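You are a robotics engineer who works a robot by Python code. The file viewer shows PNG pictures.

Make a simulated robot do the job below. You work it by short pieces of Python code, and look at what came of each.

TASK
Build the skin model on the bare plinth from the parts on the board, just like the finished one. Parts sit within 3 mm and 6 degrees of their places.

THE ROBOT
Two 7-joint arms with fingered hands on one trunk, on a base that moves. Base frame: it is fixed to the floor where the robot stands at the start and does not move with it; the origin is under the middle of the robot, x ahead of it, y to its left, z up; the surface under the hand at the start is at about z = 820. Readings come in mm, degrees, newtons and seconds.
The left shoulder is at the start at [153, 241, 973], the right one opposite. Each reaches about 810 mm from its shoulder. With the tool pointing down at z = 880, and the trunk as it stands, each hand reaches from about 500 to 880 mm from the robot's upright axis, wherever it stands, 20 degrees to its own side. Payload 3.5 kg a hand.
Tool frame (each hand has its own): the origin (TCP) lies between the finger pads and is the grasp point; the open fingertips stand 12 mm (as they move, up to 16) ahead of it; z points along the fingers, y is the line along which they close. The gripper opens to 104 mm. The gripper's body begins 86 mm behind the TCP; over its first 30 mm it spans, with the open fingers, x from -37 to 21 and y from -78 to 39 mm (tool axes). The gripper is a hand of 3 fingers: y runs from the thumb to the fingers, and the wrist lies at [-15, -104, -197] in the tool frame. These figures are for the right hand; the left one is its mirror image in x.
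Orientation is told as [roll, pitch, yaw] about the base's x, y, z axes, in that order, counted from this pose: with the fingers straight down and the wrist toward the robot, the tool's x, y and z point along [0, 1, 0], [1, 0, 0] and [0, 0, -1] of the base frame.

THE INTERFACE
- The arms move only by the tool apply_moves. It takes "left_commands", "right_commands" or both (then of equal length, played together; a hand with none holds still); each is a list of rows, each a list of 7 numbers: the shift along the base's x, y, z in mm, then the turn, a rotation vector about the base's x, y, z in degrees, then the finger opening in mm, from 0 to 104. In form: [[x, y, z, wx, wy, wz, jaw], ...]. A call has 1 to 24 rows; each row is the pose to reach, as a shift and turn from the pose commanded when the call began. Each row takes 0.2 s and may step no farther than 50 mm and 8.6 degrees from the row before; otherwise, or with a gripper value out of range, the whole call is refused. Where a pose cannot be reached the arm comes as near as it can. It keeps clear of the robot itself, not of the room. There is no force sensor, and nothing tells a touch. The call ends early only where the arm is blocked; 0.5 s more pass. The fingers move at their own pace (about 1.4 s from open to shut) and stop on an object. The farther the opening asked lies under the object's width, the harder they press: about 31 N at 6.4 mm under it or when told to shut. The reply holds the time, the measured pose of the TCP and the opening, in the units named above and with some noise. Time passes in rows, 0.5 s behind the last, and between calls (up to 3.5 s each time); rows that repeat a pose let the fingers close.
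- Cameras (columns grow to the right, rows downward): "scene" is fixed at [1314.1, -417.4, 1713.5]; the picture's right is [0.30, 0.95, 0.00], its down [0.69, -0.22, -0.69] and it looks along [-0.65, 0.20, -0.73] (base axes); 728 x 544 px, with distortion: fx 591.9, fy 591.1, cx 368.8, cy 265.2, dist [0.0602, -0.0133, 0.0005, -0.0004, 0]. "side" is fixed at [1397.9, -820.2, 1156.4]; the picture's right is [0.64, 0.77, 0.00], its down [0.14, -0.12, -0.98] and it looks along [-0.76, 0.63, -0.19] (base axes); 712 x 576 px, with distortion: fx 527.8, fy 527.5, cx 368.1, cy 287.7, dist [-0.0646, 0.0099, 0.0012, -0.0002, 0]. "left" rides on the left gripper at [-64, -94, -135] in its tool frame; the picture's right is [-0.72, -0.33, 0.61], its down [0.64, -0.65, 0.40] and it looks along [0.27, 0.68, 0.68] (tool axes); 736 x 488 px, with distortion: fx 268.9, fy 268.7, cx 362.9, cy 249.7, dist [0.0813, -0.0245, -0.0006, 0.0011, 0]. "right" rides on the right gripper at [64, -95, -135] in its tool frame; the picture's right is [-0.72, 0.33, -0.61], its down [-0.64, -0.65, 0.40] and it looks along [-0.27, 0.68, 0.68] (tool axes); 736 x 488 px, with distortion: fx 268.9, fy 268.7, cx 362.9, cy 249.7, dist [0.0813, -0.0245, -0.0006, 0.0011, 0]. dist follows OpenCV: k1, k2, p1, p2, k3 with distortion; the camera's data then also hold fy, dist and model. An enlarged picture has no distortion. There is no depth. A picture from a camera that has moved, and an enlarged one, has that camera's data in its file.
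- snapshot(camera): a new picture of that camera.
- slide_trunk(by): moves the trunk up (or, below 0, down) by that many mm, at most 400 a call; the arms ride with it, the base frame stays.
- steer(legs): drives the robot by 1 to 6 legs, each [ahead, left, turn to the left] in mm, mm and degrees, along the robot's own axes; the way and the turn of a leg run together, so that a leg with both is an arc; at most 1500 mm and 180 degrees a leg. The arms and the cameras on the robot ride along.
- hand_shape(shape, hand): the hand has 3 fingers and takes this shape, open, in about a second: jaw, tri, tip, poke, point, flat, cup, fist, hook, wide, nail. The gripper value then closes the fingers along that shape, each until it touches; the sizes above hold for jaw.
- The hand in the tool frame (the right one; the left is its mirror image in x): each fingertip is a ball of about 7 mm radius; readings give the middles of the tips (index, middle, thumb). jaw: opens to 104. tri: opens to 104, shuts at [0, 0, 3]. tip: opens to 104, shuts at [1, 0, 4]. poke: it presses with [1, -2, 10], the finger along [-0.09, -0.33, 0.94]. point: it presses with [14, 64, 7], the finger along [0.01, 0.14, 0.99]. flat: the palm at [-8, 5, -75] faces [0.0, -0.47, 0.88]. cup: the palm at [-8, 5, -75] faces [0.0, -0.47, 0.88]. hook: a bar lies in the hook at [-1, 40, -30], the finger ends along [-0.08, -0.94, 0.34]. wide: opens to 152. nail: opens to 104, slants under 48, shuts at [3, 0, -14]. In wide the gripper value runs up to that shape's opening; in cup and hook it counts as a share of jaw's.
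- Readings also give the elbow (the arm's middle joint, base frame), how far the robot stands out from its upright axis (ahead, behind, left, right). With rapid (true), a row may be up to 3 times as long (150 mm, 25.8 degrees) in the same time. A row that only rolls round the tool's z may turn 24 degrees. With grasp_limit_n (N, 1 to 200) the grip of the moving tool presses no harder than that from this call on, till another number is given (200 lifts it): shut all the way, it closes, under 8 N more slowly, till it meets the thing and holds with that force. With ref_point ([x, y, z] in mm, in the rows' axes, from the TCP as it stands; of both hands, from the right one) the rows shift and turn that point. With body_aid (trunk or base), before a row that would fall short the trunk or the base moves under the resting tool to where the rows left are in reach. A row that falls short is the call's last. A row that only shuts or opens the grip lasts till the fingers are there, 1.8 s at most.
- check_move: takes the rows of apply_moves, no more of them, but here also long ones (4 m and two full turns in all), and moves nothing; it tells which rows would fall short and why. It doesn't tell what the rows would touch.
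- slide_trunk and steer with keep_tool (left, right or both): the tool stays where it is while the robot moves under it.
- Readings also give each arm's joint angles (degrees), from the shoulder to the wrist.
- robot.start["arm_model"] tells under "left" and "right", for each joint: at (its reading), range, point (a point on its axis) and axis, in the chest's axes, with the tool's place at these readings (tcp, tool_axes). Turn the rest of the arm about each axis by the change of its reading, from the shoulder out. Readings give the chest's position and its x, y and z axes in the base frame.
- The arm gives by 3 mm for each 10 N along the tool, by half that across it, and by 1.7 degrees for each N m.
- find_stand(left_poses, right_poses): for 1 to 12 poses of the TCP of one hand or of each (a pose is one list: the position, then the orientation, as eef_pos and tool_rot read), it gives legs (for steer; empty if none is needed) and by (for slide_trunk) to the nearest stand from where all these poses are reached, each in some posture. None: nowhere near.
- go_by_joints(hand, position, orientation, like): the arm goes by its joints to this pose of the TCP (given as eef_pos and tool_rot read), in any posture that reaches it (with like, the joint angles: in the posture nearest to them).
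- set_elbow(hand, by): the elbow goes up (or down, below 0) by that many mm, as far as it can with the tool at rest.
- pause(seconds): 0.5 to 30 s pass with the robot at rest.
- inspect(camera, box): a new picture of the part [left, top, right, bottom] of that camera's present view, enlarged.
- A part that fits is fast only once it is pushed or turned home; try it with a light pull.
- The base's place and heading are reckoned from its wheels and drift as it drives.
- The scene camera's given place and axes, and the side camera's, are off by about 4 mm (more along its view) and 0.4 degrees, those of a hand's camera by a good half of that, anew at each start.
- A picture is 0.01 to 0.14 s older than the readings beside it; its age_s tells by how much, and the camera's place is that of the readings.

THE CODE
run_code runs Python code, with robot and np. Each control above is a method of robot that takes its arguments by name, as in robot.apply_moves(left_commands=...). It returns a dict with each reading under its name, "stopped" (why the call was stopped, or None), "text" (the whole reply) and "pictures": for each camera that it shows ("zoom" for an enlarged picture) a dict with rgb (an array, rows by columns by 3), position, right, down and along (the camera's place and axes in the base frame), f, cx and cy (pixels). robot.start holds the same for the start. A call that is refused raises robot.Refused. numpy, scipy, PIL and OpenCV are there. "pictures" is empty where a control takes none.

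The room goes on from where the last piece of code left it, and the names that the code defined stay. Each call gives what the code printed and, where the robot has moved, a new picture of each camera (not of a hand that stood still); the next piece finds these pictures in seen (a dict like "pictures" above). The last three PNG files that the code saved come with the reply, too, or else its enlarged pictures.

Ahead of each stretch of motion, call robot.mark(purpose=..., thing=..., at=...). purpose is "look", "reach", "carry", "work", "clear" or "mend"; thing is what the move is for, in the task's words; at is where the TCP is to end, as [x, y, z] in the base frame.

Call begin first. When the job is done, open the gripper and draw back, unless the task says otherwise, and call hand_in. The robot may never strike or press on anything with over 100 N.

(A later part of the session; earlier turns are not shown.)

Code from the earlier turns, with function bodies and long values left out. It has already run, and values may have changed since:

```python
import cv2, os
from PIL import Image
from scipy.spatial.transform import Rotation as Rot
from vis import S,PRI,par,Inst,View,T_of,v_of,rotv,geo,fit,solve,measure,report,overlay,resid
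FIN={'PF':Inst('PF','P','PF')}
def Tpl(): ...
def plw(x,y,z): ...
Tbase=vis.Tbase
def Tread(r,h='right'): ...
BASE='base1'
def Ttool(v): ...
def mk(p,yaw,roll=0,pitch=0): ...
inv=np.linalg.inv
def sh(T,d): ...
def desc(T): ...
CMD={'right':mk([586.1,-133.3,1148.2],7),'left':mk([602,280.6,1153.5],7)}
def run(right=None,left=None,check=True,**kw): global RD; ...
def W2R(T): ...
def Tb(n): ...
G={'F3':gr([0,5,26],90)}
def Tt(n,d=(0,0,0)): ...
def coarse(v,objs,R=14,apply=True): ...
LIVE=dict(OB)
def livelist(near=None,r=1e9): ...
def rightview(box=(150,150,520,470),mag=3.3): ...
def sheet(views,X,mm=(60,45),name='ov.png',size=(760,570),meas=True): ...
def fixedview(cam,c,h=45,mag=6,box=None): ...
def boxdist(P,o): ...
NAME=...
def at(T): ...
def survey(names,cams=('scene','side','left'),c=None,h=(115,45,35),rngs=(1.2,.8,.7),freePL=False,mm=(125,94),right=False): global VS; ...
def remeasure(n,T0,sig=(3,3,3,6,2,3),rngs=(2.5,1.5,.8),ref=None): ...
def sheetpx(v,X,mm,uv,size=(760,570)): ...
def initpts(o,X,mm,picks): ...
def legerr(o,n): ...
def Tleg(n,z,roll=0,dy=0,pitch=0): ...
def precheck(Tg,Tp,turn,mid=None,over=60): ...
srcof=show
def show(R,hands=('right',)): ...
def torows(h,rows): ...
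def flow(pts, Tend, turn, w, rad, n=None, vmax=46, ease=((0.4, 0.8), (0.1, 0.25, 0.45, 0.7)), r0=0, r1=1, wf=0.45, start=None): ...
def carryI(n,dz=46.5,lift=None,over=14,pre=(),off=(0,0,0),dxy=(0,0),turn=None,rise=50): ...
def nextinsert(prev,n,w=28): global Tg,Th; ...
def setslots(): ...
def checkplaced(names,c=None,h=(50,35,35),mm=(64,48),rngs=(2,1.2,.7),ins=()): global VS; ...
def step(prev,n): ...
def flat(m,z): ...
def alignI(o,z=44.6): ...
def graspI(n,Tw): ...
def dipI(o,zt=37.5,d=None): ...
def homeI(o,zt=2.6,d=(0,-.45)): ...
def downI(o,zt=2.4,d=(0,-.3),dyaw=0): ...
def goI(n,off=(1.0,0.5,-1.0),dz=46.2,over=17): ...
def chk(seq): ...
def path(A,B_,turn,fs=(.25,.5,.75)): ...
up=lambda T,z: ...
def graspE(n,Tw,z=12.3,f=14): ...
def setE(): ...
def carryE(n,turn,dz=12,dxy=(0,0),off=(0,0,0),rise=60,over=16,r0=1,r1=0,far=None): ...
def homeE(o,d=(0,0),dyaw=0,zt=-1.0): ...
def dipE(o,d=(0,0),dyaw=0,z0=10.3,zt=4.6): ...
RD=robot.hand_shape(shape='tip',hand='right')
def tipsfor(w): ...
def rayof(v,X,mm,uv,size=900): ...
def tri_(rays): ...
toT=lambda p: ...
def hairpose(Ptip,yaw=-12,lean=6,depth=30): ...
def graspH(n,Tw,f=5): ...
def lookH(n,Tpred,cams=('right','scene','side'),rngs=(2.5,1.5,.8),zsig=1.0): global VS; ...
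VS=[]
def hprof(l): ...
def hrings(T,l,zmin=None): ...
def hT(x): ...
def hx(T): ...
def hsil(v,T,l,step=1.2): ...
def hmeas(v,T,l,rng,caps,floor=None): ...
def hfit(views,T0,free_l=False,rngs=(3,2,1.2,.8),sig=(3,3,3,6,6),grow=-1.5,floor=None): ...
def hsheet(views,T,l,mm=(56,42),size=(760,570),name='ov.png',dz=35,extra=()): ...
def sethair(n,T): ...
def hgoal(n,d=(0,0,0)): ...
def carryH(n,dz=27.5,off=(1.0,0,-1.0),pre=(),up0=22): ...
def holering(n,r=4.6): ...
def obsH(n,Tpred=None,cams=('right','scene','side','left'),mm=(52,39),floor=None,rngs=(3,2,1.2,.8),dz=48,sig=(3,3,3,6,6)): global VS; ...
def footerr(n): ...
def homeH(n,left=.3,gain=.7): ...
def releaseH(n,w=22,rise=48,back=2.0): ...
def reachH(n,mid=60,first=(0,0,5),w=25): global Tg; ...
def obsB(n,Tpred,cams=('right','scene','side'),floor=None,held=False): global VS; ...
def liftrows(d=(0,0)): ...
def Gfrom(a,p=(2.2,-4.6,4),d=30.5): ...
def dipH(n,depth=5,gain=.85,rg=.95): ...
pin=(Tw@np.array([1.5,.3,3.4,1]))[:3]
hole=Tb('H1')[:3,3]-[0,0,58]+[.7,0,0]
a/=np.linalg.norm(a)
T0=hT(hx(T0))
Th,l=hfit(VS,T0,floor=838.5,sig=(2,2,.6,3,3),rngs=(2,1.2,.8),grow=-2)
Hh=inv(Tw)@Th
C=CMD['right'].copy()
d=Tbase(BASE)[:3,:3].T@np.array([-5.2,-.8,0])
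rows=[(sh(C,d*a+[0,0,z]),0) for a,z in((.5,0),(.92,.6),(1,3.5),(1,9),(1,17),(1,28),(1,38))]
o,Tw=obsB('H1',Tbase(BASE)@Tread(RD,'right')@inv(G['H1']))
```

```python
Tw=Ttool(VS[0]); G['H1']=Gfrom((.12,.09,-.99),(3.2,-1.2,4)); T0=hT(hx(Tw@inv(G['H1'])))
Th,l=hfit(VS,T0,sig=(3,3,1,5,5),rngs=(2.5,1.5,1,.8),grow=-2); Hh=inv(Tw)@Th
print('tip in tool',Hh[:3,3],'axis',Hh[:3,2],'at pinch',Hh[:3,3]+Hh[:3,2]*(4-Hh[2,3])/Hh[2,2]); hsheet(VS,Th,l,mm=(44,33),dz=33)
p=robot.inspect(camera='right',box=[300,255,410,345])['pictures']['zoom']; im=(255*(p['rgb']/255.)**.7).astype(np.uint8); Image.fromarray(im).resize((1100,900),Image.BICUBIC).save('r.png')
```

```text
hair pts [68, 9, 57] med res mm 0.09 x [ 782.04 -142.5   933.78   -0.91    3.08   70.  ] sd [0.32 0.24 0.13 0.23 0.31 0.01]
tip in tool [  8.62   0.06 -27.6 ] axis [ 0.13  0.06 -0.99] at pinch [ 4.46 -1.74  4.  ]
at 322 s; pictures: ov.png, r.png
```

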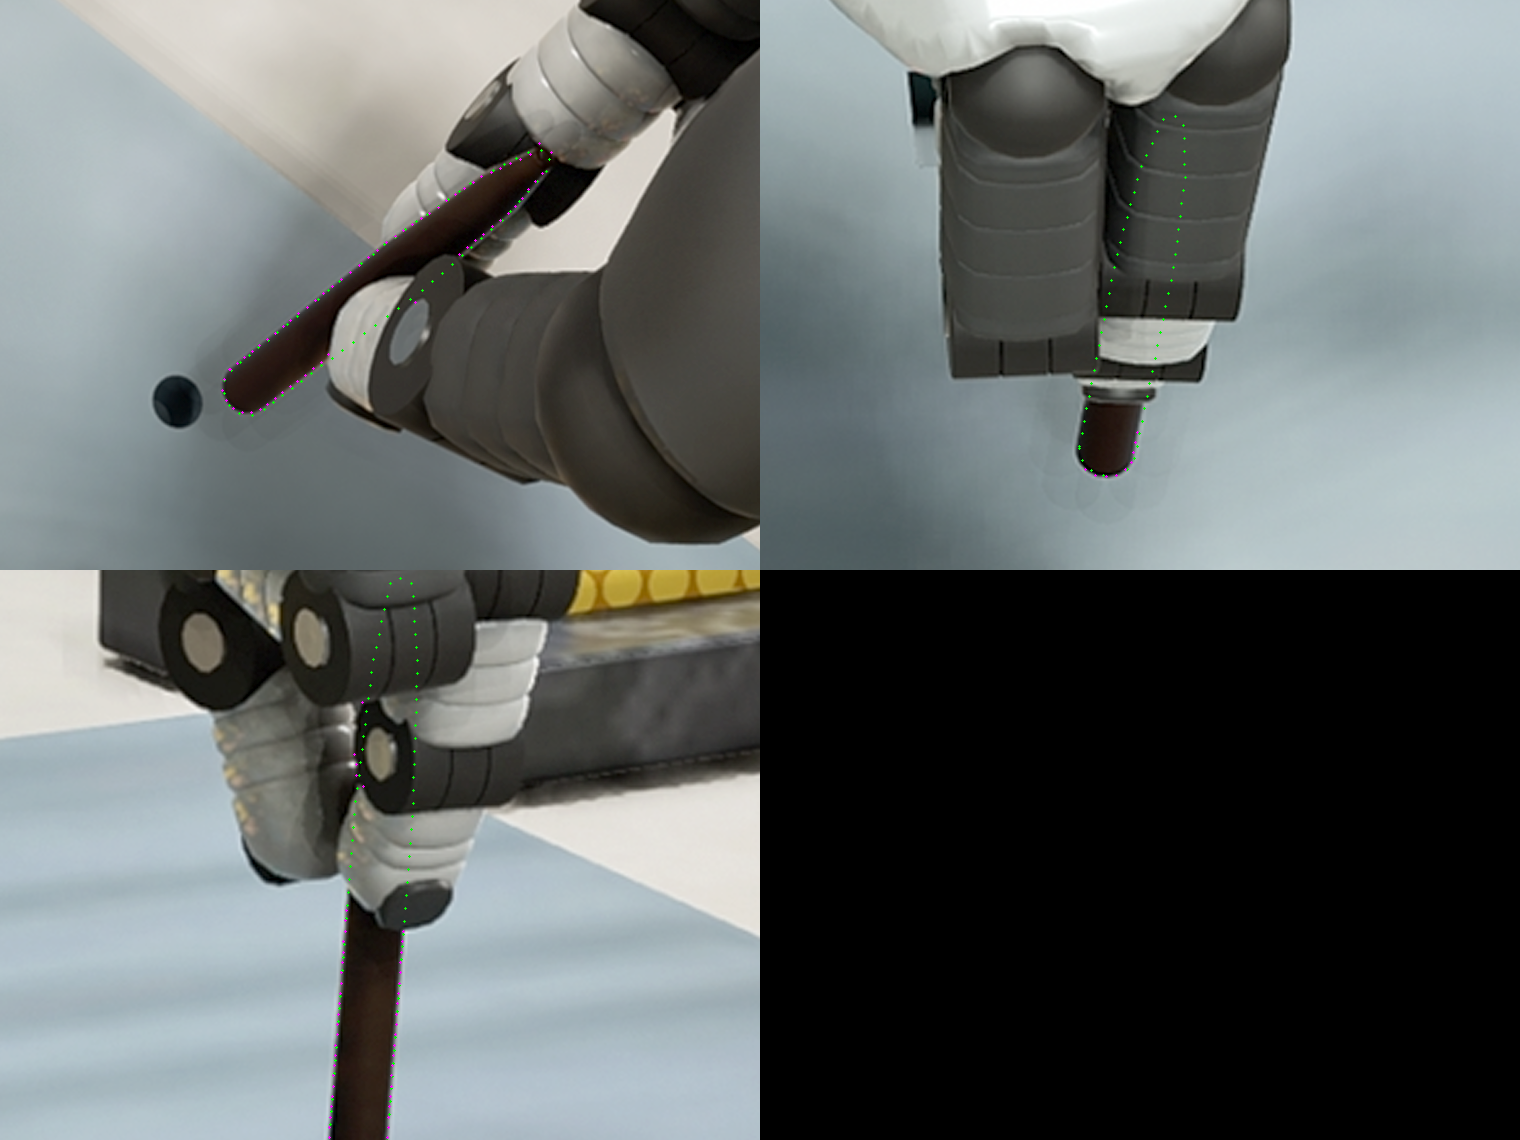

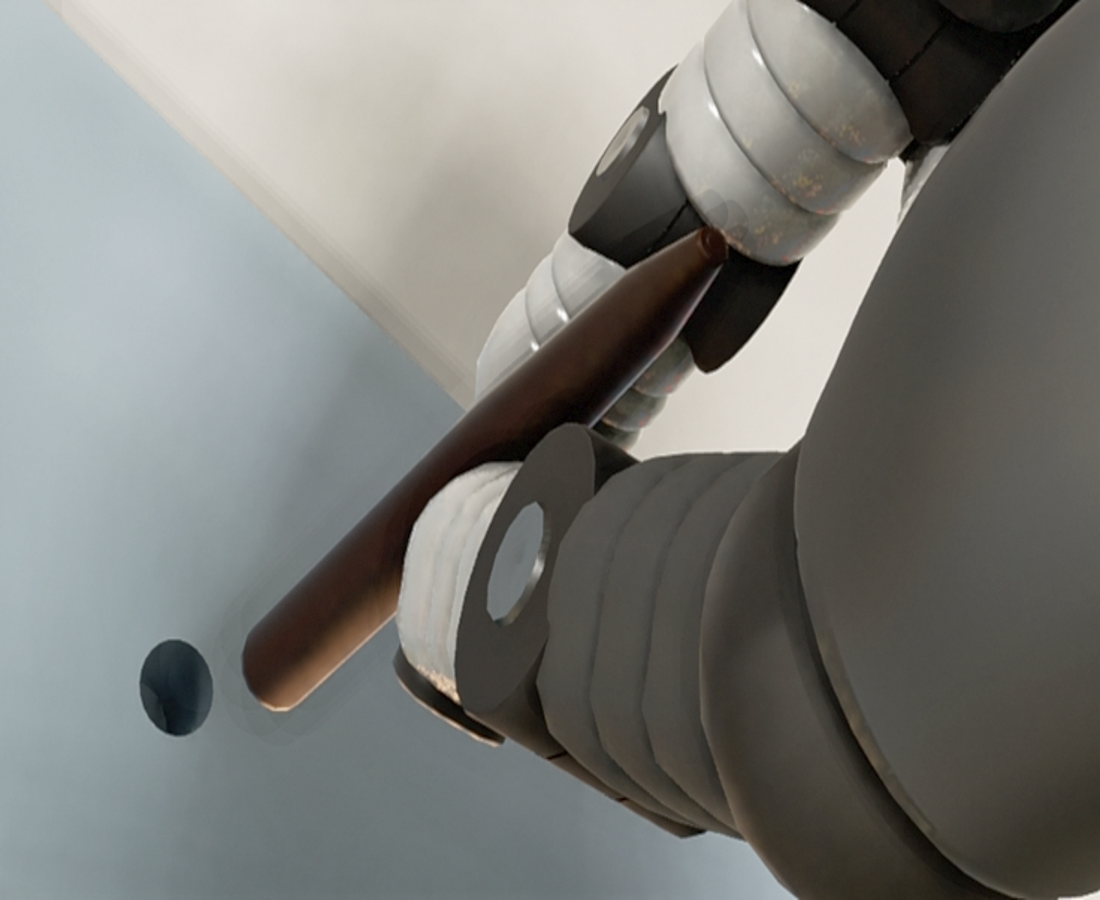

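```python
box=[300,255,410,345]
p0=robot.inspect(camera='right',box=box)['pictures']['zoom']['rgb'].copy()
r_=robot.pause(seconds=0.7); print(r_['time_s'],r_['right_fingertips'],r_['right_grip_width'])
p1=robot.inspect(camera='right',box=box)['pictures']['zoom']['rgb'].copy(); print(p0.shape)
s=p0.shape[1]/1100
def shift(x0,y0,x1,y1):
    a,b=[cv2.GaussianBlur(cv2.cvtColor(p,cv2.COLOR_RGB2GRAY).astype(np.float32),(0,0),1)[int(y0*s):int(y1*s),int(x0*s):int(x1*s)] for p in(p0,p1)]
    W=np.eye(2,3,dtype=np.float32); cc,W=cv2.findTransformECC(a,b,W,cv2.MOTION_TRANSLATION); return np.round(W[:,2],2),round(cc,4)
print('foot',shift(225,600,380,730),'tip',shift(640,215,740,300),'thumb',shift(420,480,620,680),'index',shift(560,60,880,200))
Image.fromarray(np.hstack([(255*(p/255.)**.7).astype(np.uint8) for p in(p0,p1)])).save('r.png')
```

```text
323.0 [[1.0, 7.9, 3.9], [-7.5, -3.2, -55.0], [0.9, -7.5, 3.4]] 2.2
(486, 736, 3)
foot (array([-16.25,   1.66], dtype=float32), 0.8549) tip (array([-0.22,  0.22], dtype=float32), 0.9902) thumb (array([-0.11,  0.25], dtype=float32), 0.9975) index (array([-0.34,  0.55], dtype=float32), 0.9971)
at 323 s; pictures: scene, side, r.png
```

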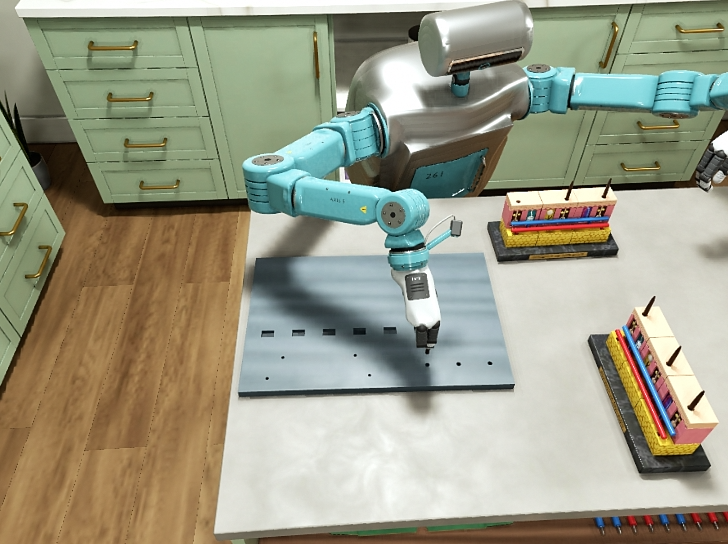

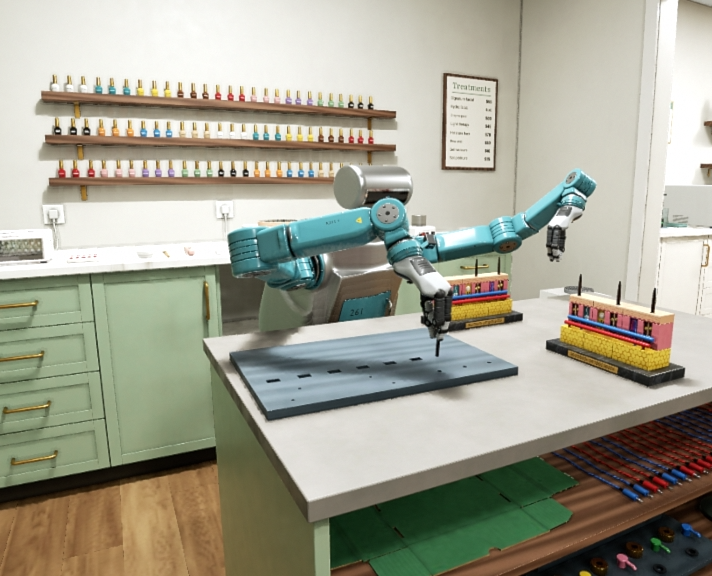

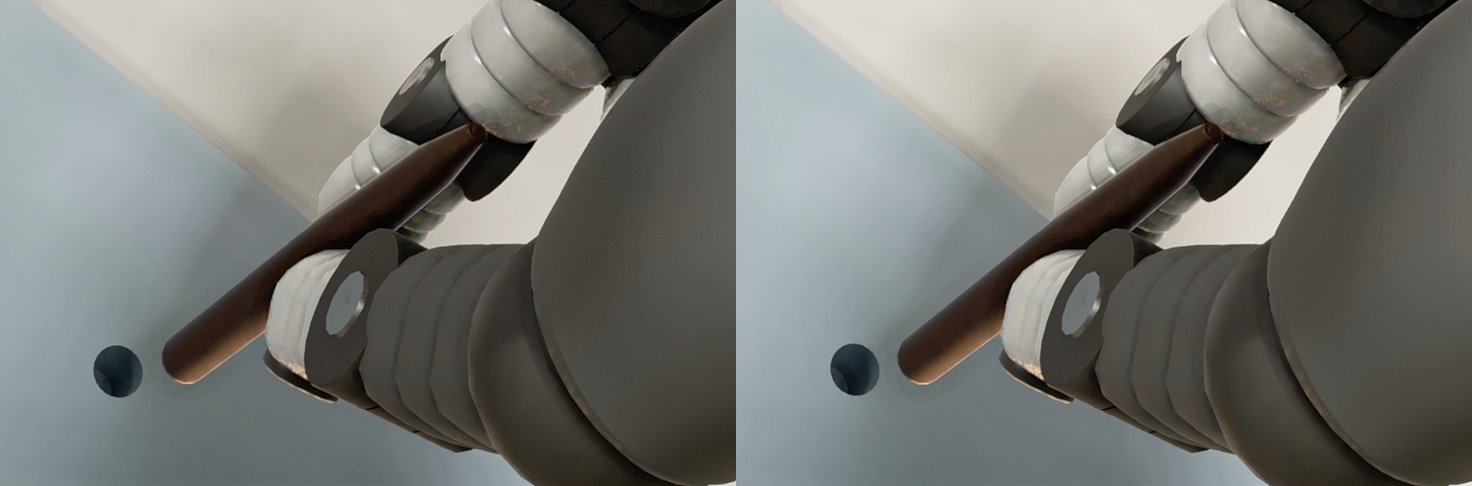

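```python
s=1
print('foot',shift(152,310,250,400),'shaft',shift(290,170,420,240),'tip',shift(430,112,500,170),'thumb',shift(280,250,400,380),'index',shift(400,20,560,110))
o=sethair('H1',Th); G['H1']=inv(Th)@Tw
rows,cl=carryH('H1',dz=28,off=(1.6,.5,-.3)); print(np.array([desc(r[0]) for r in rows])); print(robot.check_move(right_commands=torows('right',rows))['text'])
```

```text
foot (array([-0.33,  0.53], dtype=float32), 0.9936) shaft (array([-0.33,  0.35], dtype=float32), 0.9977) tip (array([-0.38,  0.23], dtype=float32), 0.9941) thumb (array([-0.12,  0.23], dtype=float32), 0.9994) index (array([-0.36,  0.57], dtype=float32), 0.9954)
clearance [('part-E1', 7.0, 13), ('part-Ic', 15.1, 13), ('part-D1', 23.9, 13), ('part-It', 24.7, 13), ('hand-E1', 35.1, 13), ('hand-Ic', 43.1, 13)]
[[ 778.03 -145.46  919.19    6.12   -0.19  -12.25]
 [ 766.05 -131.66  933.81    6.12   -0.19  -12.25]
 [ 743.98 -106.21  944.01    6.22   -0.43  -12.25]
 [ 716.39  -74.41  956.77    6.39   -0.79  -12.26]
 [ 688.79  -42.61  969.53    6.56   -1.16  -12.27]
 [ 661.2   -10.8   982.28    6.72   -1.52  -12.28]
 [ 633.41   21.23  993.94    6.89   -1.89  -12.29]
 [ 604.99   53.98 1001.28    7.05   -2.25  -12.3 ]
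 [ 576.21   87.16 1002.77    7.22   -2.61  -12.31]
 [ 554.61  112.04 1000.99    7.39   -2.98  -12.33]
 [ 541.77  126.85  999.01    7.5    -3.22  -12.34]
 [ 538.6   130.49  991.17    7.5    -3.22  -12.34]
 [ 538.56  130.54  987.65    7.5    -3.22  -12.34]]
every row is in reach
right fingertips at the last pose, as now bent (base frame): [[548.0, 130.0, 984.0], [530.0, 116.0, 1041.0], [532.0, 133.0, 984.0]]
at 323 s; pictures: scene, side
```

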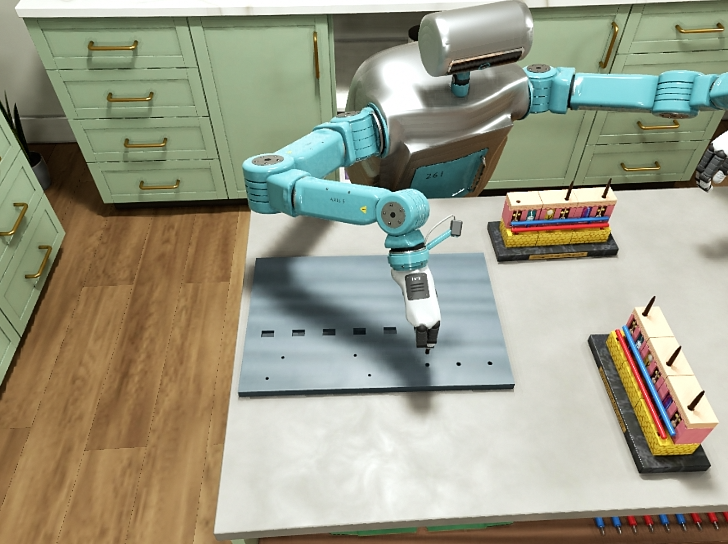

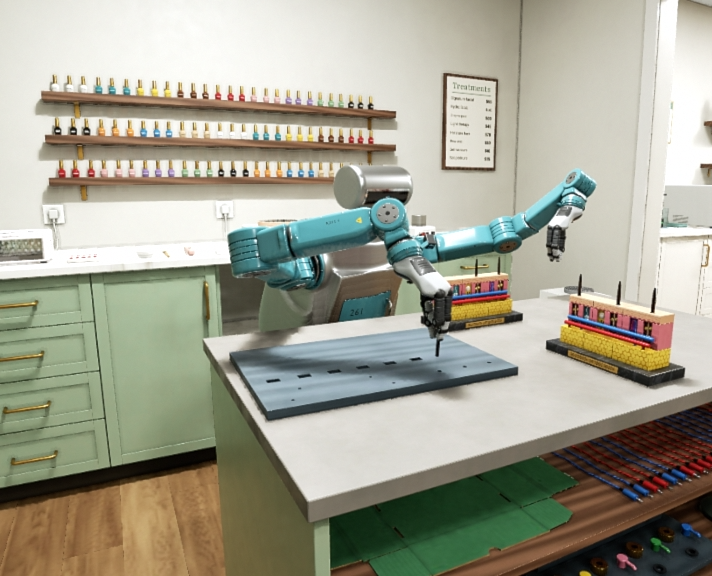

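```python
robot.mark(purpose='carry',thing=NAME['H1'],at=at(W2R(hgoal('H1')@G['H1'])))
run(rows); print(RD['right_fingertips']); o,Tw=obsH('H1')
```

```text
cmd [538.56 130.54 987.65   7.5   -3.22 -12.34] rows 13
right t 326.1 pos [538.9 130.7 988.1] rot [  7.3  -3.1 -12.4] w 0.0 q [158.  17. -87. 114.  97. -99. 117.] chest z 966.7
[[1.5, 5.1, 5.0], [-9.0, -2.9, -55.6], [0.4, -5.0, 3.0]]
r587 F1:16/0.14 F2:11/0.16 D1:22/0.09 D2:12/0.10 E1:41/0.07 E2:26/0.10 E3:2/0.10 H2:11/0.23 PL:24/0.09 BD:15/0.05
sc588 F1:24/0.14 F2:8/0.67 F3:2/0.33 D1:38/0.07 D2:17/0.10 D3:2/0.13 E1:48/0.07 E2:30/0.02 E3:4/0.02 H2:10/0.05 Vb:38/0.08 Vr:36/0.04 PL:7/0.21
si589 F1:32/0.29 F2:16/0.49 F3:14/0.35 D1:44/0.12 D2:22/0.07 D3:17/0.14 E1:44/0.13 E2:26/0.08 E3:23/0.11 H2:8/0.07 H3:8/0.04 Vb:49/0.30 Vr:46/0.10 PL:3/0.04
l590 F1:14/0.23 F2:7/0.25 D1:22/0.08 D2:16/0.14 D3:5/0.10 E1:39/0.06 E2:27/0.08 E3:12/0.03 H2:12/0.04 H3:8/0.17 PL:3/0.22 BD:34/0.07
hair pts [17, 3, 5, 10] med res mm 0.25 x [ 541.41  132.19 1003.      4.04    0.62   70.  ] sd [0.13 0.17 0.2  0.32 0.25 0.01]
H1 tip err [-3.39 -1.54 15.17] foot vs hole top [ 1.25  0.31 -7.65] tilt [-3.8  -1.53]
tip in tool [  3.32   0.36 -15.19] axis [ 0.06  0.08 -1.  ] at pinch [ 2.15 -1.15  4.  ] tool-cmd [ 2.05  0.58 -0.17 -0.2   0.2  -0.06]
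at 326 s; pictures: scene, right, side, ov.png
```

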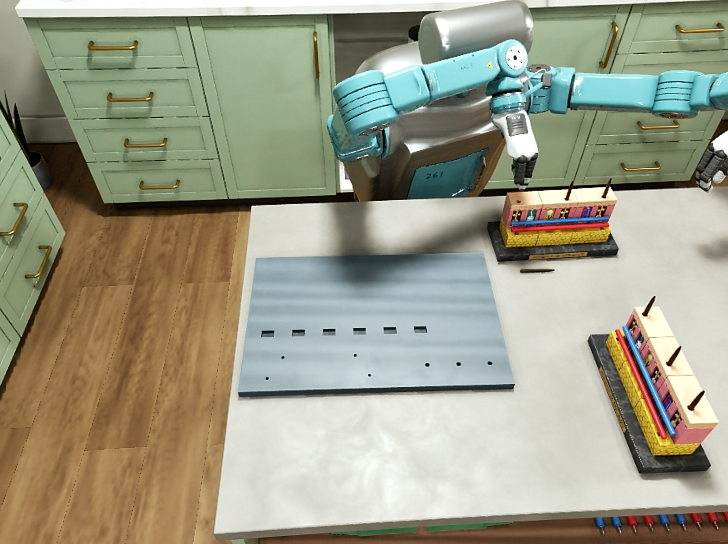

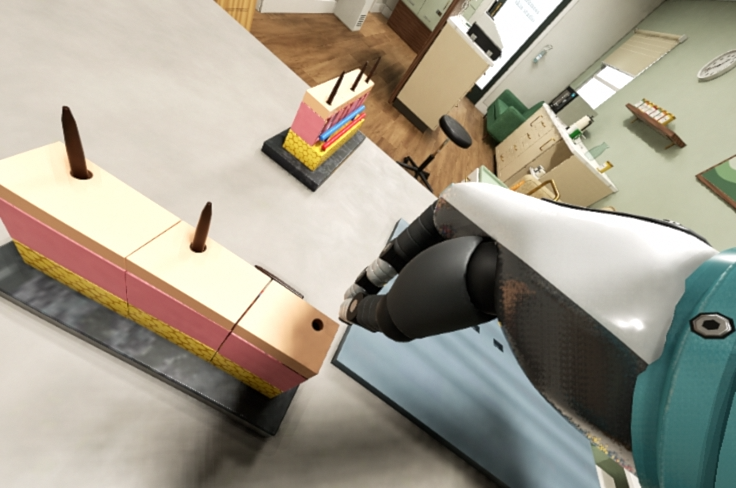

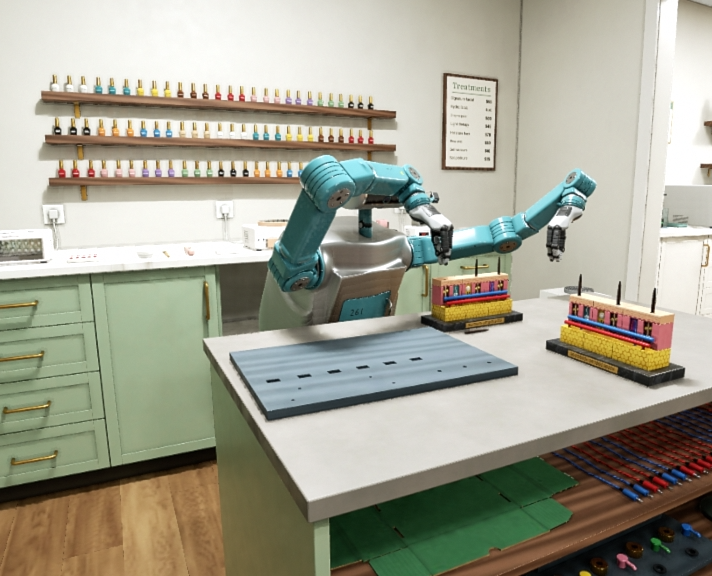

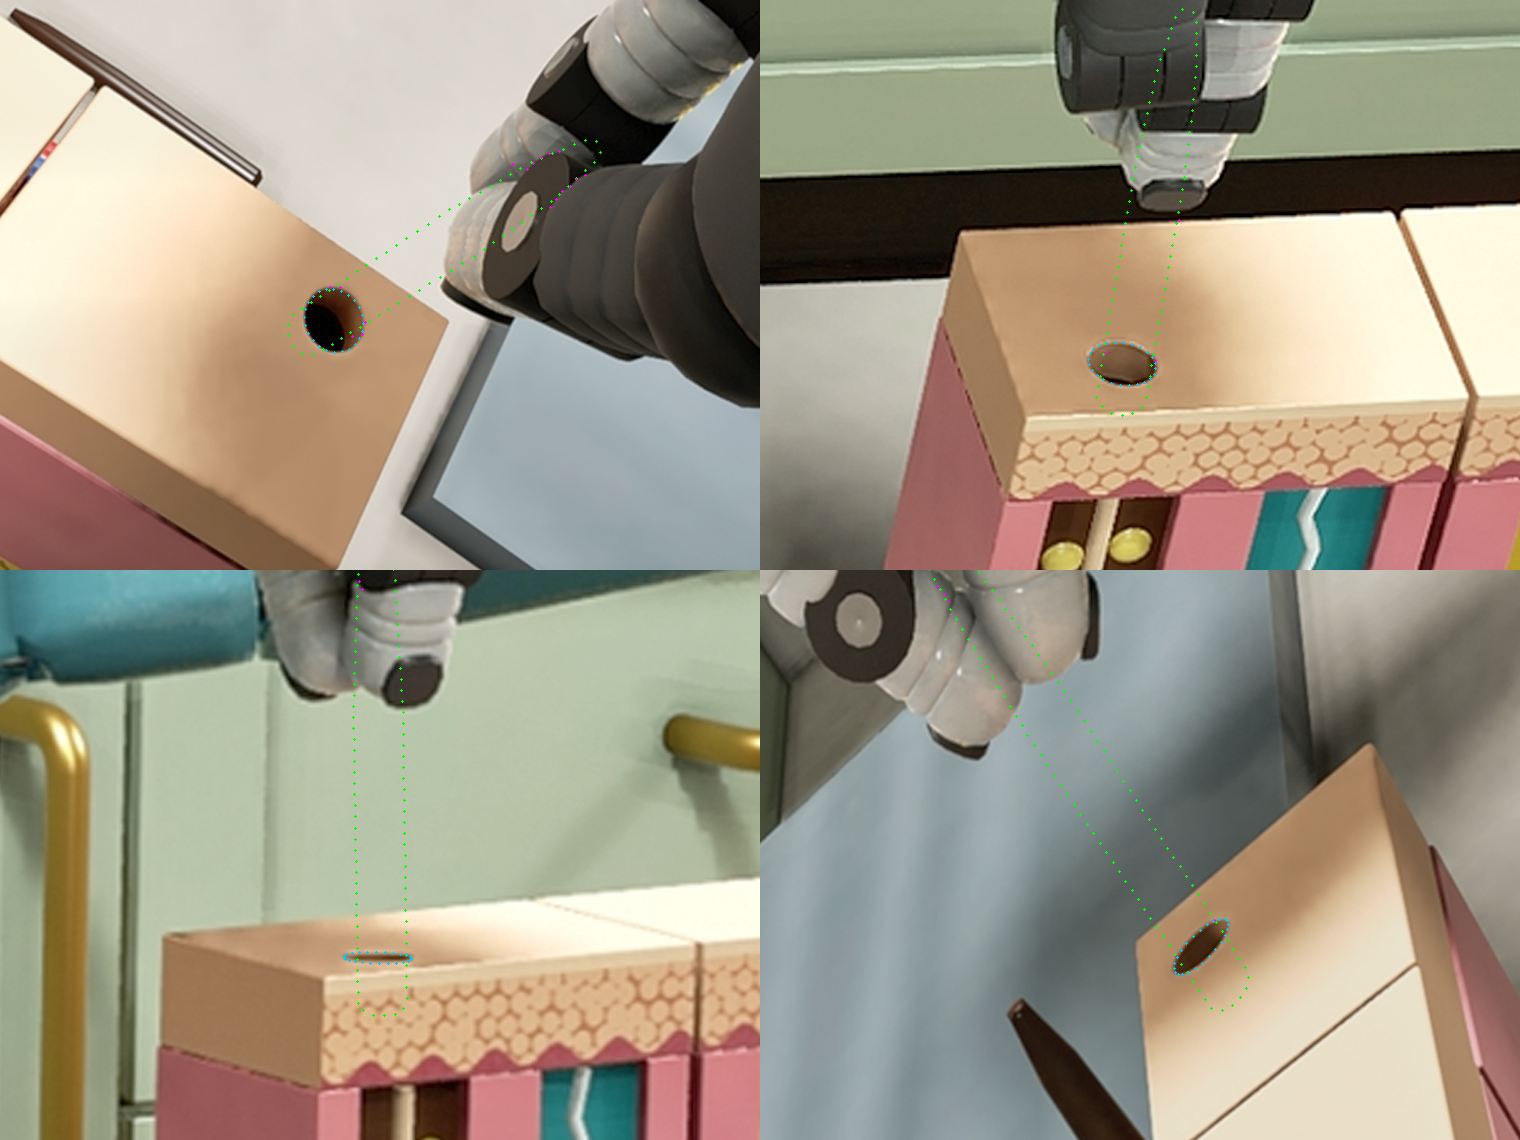

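```python
print('dP',S['dP'],'dB',S['dB'],'dL',S['dL'],'dF',S['dF'],'dE',S['dE'],'dV',S['dV'],'BD',LIVE['BD'].T()[:3,3],desc(LIVE['BD'].T()))
srcof(survey); srcof(checkplaced); srcof(chk); srcof(tipsfor); srcof(mk); srcof(boxdist)
c=plw(-45,-85,-20); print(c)
del LIVE['H1']
VS=[]
for cam in('scene','side','left','right'):
    if cam=='right': v=rightview((60,150,420,470),3.3); v.insts=livelist(c,260); coarse(v,v.insts,R=10)
    else: v=fixedview(cam,c,h=60,mag=6 if cam!='left' else 5)
    VS.append(v)
fit(VS,[v.loc[1] for v in VS],(2,1.2,.7)); report(VS); sheet(VS,c,(80,60),meas=False)
```

```text
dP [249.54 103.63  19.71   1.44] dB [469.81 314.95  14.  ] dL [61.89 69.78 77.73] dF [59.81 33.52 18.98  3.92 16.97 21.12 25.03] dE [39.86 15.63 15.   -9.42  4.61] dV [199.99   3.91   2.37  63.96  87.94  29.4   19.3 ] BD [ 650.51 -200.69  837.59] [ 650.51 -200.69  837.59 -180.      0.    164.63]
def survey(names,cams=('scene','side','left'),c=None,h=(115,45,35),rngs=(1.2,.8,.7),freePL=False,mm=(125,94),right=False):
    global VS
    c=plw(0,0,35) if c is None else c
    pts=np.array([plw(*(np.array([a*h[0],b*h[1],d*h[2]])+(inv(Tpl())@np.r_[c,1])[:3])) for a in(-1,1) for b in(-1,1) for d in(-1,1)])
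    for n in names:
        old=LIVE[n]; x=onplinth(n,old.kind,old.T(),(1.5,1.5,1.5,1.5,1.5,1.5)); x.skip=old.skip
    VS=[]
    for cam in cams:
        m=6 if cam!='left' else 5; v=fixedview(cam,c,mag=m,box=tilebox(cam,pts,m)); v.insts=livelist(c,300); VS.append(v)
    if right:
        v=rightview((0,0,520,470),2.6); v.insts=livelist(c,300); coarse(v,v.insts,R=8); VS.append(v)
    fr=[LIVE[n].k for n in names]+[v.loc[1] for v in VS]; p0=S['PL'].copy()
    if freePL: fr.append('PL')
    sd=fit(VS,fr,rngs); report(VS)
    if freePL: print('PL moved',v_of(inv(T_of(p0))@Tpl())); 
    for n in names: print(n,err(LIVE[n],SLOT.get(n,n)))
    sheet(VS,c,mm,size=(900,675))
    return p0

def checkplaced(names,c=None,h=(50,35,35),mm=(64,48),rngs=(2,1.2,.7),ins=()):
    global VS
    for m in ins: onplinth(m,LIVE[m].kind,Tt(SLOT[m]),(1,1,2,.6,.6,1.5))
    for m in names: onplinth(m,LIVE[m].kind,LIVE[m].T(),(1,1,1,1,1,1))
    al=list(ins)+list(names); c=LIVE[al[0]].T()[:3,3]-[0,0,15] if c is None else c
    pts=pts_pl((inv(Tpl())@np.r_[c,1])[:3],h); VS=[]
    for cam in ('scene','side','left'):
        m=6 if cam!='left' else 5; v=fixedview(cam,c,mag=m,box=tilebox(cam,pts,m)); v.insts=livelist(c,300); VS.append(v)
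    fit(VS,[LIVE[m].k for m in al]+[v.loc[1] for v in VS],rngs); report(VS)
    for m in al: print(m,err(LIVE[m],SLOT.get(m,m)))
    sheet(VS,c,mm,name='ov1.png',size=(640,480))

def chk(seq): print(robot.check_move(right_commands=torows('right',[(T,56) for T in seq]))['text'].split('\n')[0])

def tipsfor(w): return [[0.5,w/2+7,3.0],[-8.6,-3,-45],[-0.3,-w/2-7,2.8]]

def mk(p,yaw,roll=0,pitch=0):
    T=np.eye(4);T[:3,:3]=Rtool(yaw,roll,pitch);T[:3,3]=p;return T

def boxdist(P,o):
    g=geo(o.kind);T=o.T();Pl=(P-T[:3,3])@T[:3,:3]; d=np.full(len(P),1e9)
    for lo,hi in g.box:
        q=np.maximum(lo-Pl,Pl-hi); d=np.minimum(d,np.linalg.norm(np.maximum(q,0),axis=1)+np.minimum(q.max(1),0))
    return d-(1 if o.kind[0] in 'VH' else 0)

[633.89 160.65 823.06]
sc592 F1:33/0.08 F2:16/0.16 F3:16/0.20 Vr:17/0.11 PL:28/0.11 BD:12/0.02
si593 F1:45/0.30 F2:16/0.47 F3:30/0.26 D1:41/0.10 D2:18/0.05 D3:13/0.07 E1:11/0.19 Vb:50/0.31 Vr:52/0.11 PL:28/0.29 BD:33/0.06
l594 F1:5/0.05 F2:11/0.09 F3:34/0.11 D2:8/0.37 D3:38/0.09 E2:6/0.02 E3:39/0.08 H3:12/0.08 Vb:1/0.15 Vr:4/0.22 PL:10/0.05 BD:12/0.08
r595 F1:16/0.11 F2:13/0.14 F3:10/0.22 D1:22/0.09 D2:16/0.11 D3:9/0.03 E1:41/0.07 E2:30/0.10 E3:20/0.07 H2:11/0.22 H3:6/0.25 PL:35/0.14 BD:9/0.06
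at 326 s; pictures: ov.png
```

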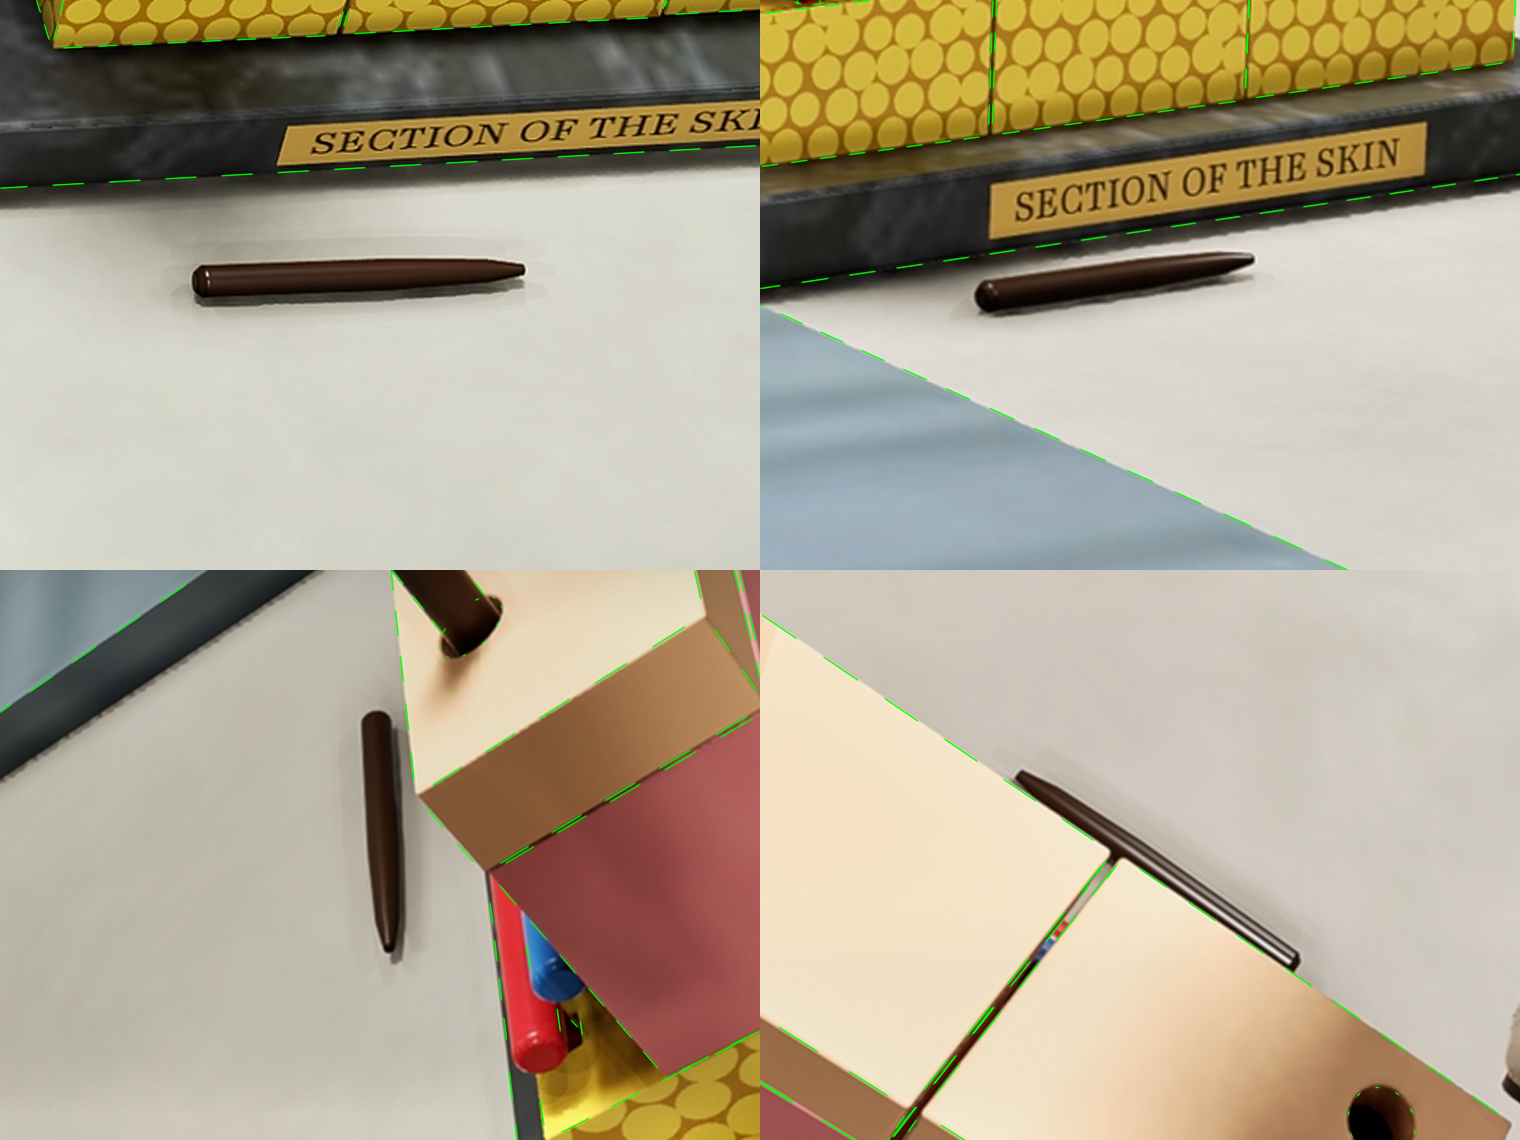

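```python
def hx(T):
    a=T[:3,2]; w=np.cross([0,0,1],a); s=np.linalg.norm(w); w=w/(s+1e-12)*np.degrees(np.arctan2(s,a[2])); return np.r_[T[:3,3],w[:2]]
tip=tri_([rayof(VS[0],c,(80,60),(525,269),760),rayof(VS[1],c,(80,60),(494,259),760),rayof(VS[2],c,(80,60),(389,381),760)])
foot=tri_([rayof(VS[0],c,(80,60),(196,281),760),rayof(VS[1],c,(80,60),(224,297),760),rayof(VS[2],c,(80,60),(376,148),760)])
print(tip,foot,np.linalg.norm(tip-foot))
T0=np.eye(4); T0[:3,2]=(tip-foot)/np.linalg.norm(tip-foot); T0[:3,3]=tip; T0=hT(hx(T0))
Th,l=hfit(VS,T0,rngs=(2,1.2,.8)); hsheet(VS,Th,l,mm=(60,45)); o=sethair('H1',Th)
Pi=inv(Tpl()); tip=Th[:3,3]; foot=tip-70*Th[:3,2]; print('plinth frame tip',(Pi@np.r_[tip,1])[:3],'foot',(Pi@np.r_[foot,1])[:3],'world',tip,foot,'yaw',np.degrees(np.arctan2(Th[1,2],Th[0,2])))
print('T check',np.abs(LIVE['H1'].T()-Th).max())
print('board corners',[ (Pi@LIVE['BD'].T()@np.array([a*S['dB'][0]/2,b*S['dB'][1]/2,0,1]))[:3].round(0) for a in(-1,1) for b in(-1,1)])
print('FIN',[(n,(Pi@x.T())[:3,3].round(0)) for n,x in FIN.items()][:6])
am=robot.start['arm_model']['right']; print(am)
```

```text
[639.81 190.83 824.73] [622.43 122.9  825.03] 70.11460984127065
hair pts [123, 97, 90, 26] med res mm 0.09 x [639.51 190.43 824.68 -87.52  22.04  70.  ] sd [0.05 0.08 0.05 0.08 0.11 0.01]
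plinth frame tip [-14.72 -83.84 -18.38] foot [-84.71 -82.31 -18.08] world [639.51 190.43 824.68] [622.42 122.54 824.99] yaw 75.86888751279052
T check 2.220446049250313e-16
board corners [array([-635., -329.,   -6.]), array([-621.,  -14.,   -6.]), array([-166., -349.,   -6.]), array([-152.,  -35.,   -5.])]
FIN [('PF', array([  41., -386.,   -0.])), ('fF1', array([  43., -312.,    1.])), ('fD1', array([  53., -312.,   35.])), ('fE1', array([  53., -312.,   83.])), ('fH1', array([  44., -296.,  145.])), ('fF2', array([  42., -378.,    1.]))]
{'at': [156.24, 50.97, -70.22, 92.7, 96.41, -115.17, 43.93], 'range': [[-66.0, 170.0], [-23.0, 147.0], [-147.0, 147.0], [2.0, 144.0], [-164.0, 164.0], [-115.0, 115.0], [-172.0, 172.0]], 'point': [[20.0, -173.5, 0.0], [20.0, -240.5, 0.0], [43.0, -310.8, 52.1], [96.1, -457.8, 197.0], [101.0, -423.3, 283.8], [95.8, -304.3, 431.0], [142.9, -304.3, 402.5]], 'axis': [[0.0, -1.0, 0.0], [0.9152, 0.0, -0.403], [0.2537, -0.7768, 0.5763], [-0.9672, -0.2131, 0.1386], [-0.027, 0.6285, 0.7773], [0.3592, -0.7196, 0.5943], [0.8558, 0.0, -0.5173]], 'slides': [False, False, False, False, False, False, False], 'tcp': [266.2, -289.2, 286.8], 'tool_axes': [[-0.0004, 1.0, -0.0007], [0.9282, 0.0006, 0.3722], [0.3722, -0.0005, -0.9282]]}
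at 326 s; pictures: ov.png
```

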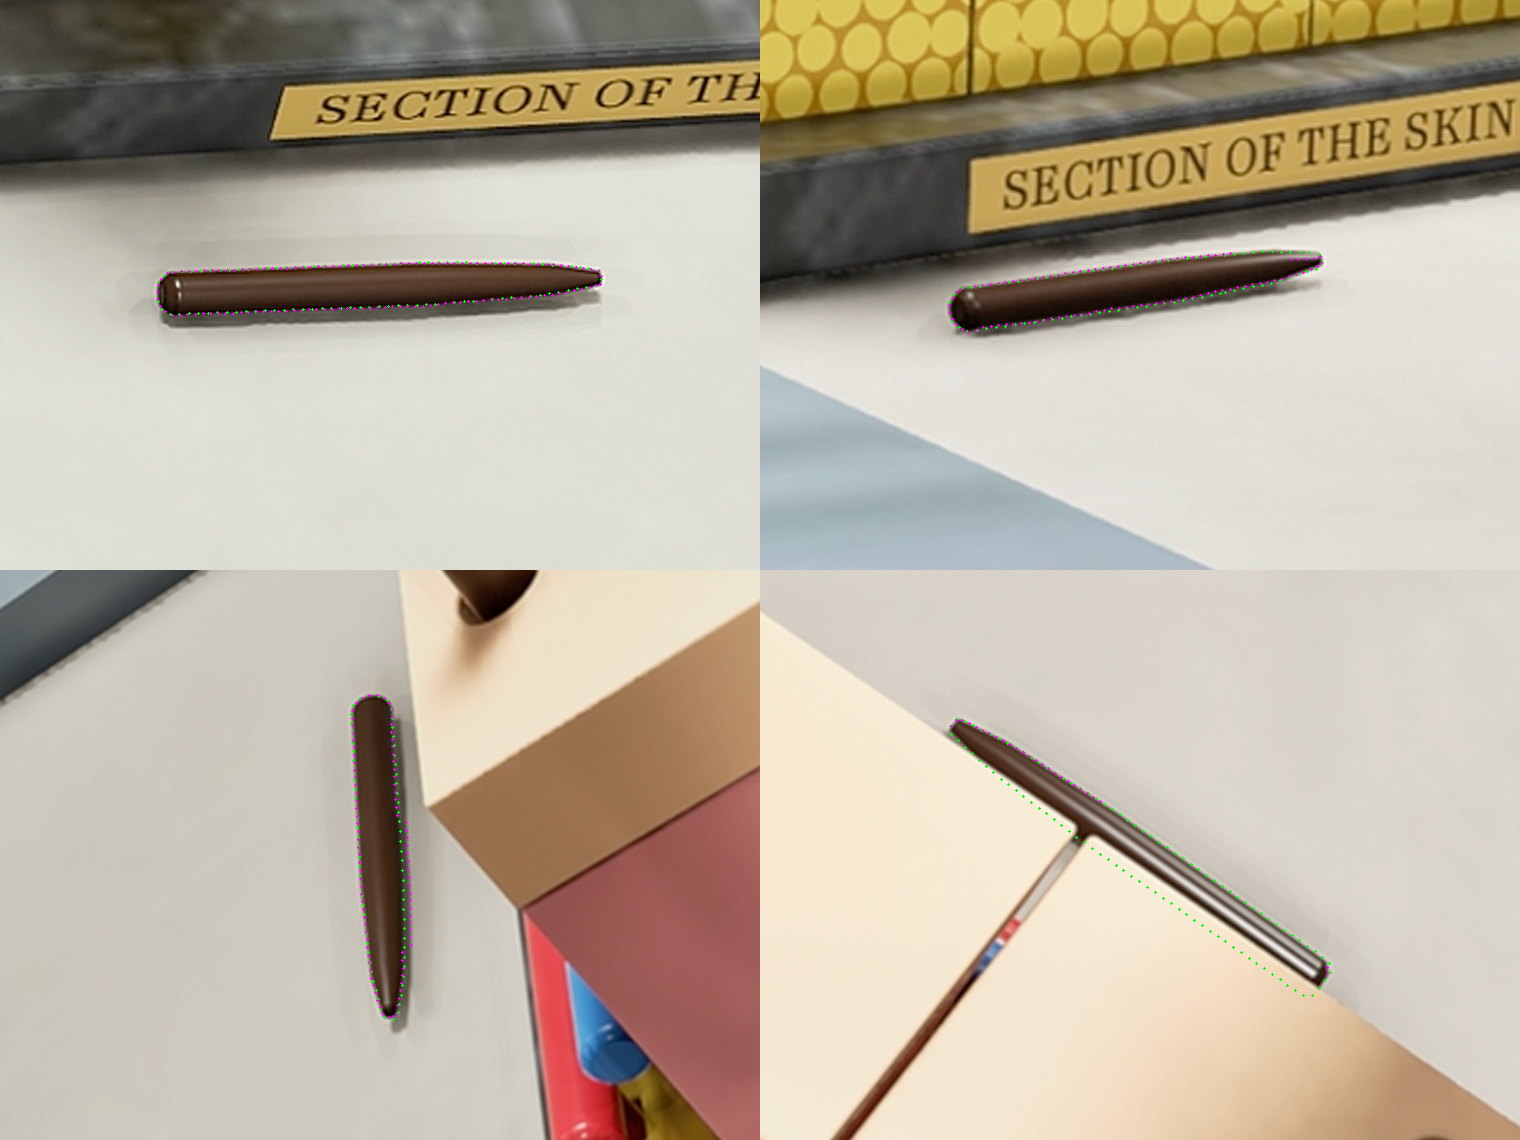

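```python
def sidepose(Pw,alpha,tilt=0):
    # tool x up, fingers toward world azimuth alpha; returns world pose with TCP at Pw
    a=np.radians(alpha); z=np.array([np.cos(a),np.sin(a),0]); x=np.array([0,0,1.]); T=np.eye(4); T[:3,:3]=np.c_[x,np.cross(z,x),z]@Rot.from_euler('y',tilt,degrees=True).as_matrix(); T[:3,3]=Pw; return T
def chk2(seq,w=0):
    t=robot.check_move(right_commands=torows('right',[(T,w) for T in seq]))['text']; print(t[:600].replace('\n',' | '))
mid=(tip+foot)/2
for psi in(30,45,60):
    Tp=W2R(mk([*mid[:2],818],psi)); print('pick',psi); chk2([up(Tp,170),Tp])
Tp=W2R(mk([*mid[:2],818],42))
for al in(80,100,120,135):
    P=hgoal('H1')[:3,3]-[0,0,22]; Tf=W2R(sidepose(P+12*np.array([np.cos(np.radians(al)),np.sin(np.radians(al)),0]),al)); print('place',al)
    chk2([up(Tp,170),Tp,sh(Tp,[30,0,170]),up(Tf,35),Tf])
print(RD['text'])
```

```text
pick 30
every row is in reach | right fingertips at the last pose, as now bent (base frame): [[634.0, 161.0, 814.0], [633.0, 147.0, 873.0], [626.0, 154.0, 815.0]]
pick 45
every row is in reach | right fingertips at the last pose, as now bent (base frame): [[633.0, 161.0, 814.0], [635.0, 148.0, 873.0], [627.0, 153.0, 815.0]]
pick 60
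every row is in reach | right fingertips at the last pose, as now bent (base frame): [[631.0, 162.0, 814.0], [637.0, 149.0, 873.0], [628.0, 152.0, 815.0]]
place 80
right hand would fall short: row 4, 5 (row 4: joint 4 at its end (1 is at the shoulder); short by 28.0 mm and 23.0 degrees; the last pose is in reach with the trunk moved by 100.0 mm; with body_aid the robot looks for a place from which the rows are in reach) | right fingertips at the last pose, as now bent (base frame): [[548.0, 150.0, 967.0], [530.0, 94.0, 956.0], [538.0, 151.0, 965.0]]
place 100
right hand would fall short: row 4, 5 (row 4: joint 4 at its end (1 is at the shoulder); short by 6.0 mm and 4.0 degrees; the last pose is in reach with the trunk moved by 50.0 mm; with body_aid the robot looks for a place from which the rows are in reach) | right fingertips at the last pose, as now bent (base frame): [[543.0, 152.0, 968.0], [545.0, 93.0, 957.0], [533.0, 149.0, 966.0]]
place 120
every row is in reach | right fingertips at the last pose, as now bent (base frame): [[537.0, 152.0, 968.0], [559.0, 97.0, 957.0], [528.0, 146.0, 966.0]]
place 135
every row is in reach | right fingertips at the last pose, as now bent (base frame): [[533.0, 150.0, 968.0], [569.0, 103.0, 957.0], [526.0, 143.0, 966.0]]
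time_s: 326.1
left_eef_pos: [632.0, 491.3, 977.5]
left_tool_rot: [0.0, -0.1, -80.0]
left_grip_width: 19.3
left_shape: jaw
left_fingertips: [[-6.4, 17.4, 3.8], [11.1, 17.0, 4.1], [-0.3, -18.1, 3.6]]
left_joint angles: [123.3, 43.8, -57.1, 55.2, 111.3, -113.0, -59.0]
left_elbow: [396.8, 572.9, 1014.2]
right_eef_pos: [538.9, 130.7, 988.1]
right_tool_rot: [7.3, -3.1, -12.4]
right_grip_width: 0.0
right_shape: tip
right_fingertips: [[1.5, 5.1, 5.0], [-9.0, -2.9, -55.6], [0.4, -5.0, 3.0]]
right_joint angles: [158.1, 17.0, -86.6, 114.3, 97.2, -99.1, 116.9]
right_elbow: [472.1, -160.6, 1168.7]
right joints allow a turn about the tool's z of: [90.0, -250.0]
trunk travel left (down, up): [-60.0, 694.0]
robot x, y, heading: [64.7, 95.8, 6.9]
stands out: [668.0, 240.0, 506.0, 355.0]
chest position: [208.8, 110.6, 966.7]
chest axes: [[0.9132, 0.1119, -0.3918], [-0.1217, 0.9926, 0.0], [0.3889, 0.0477, 0.92]]
at 326 s; pictures: scene, side
```

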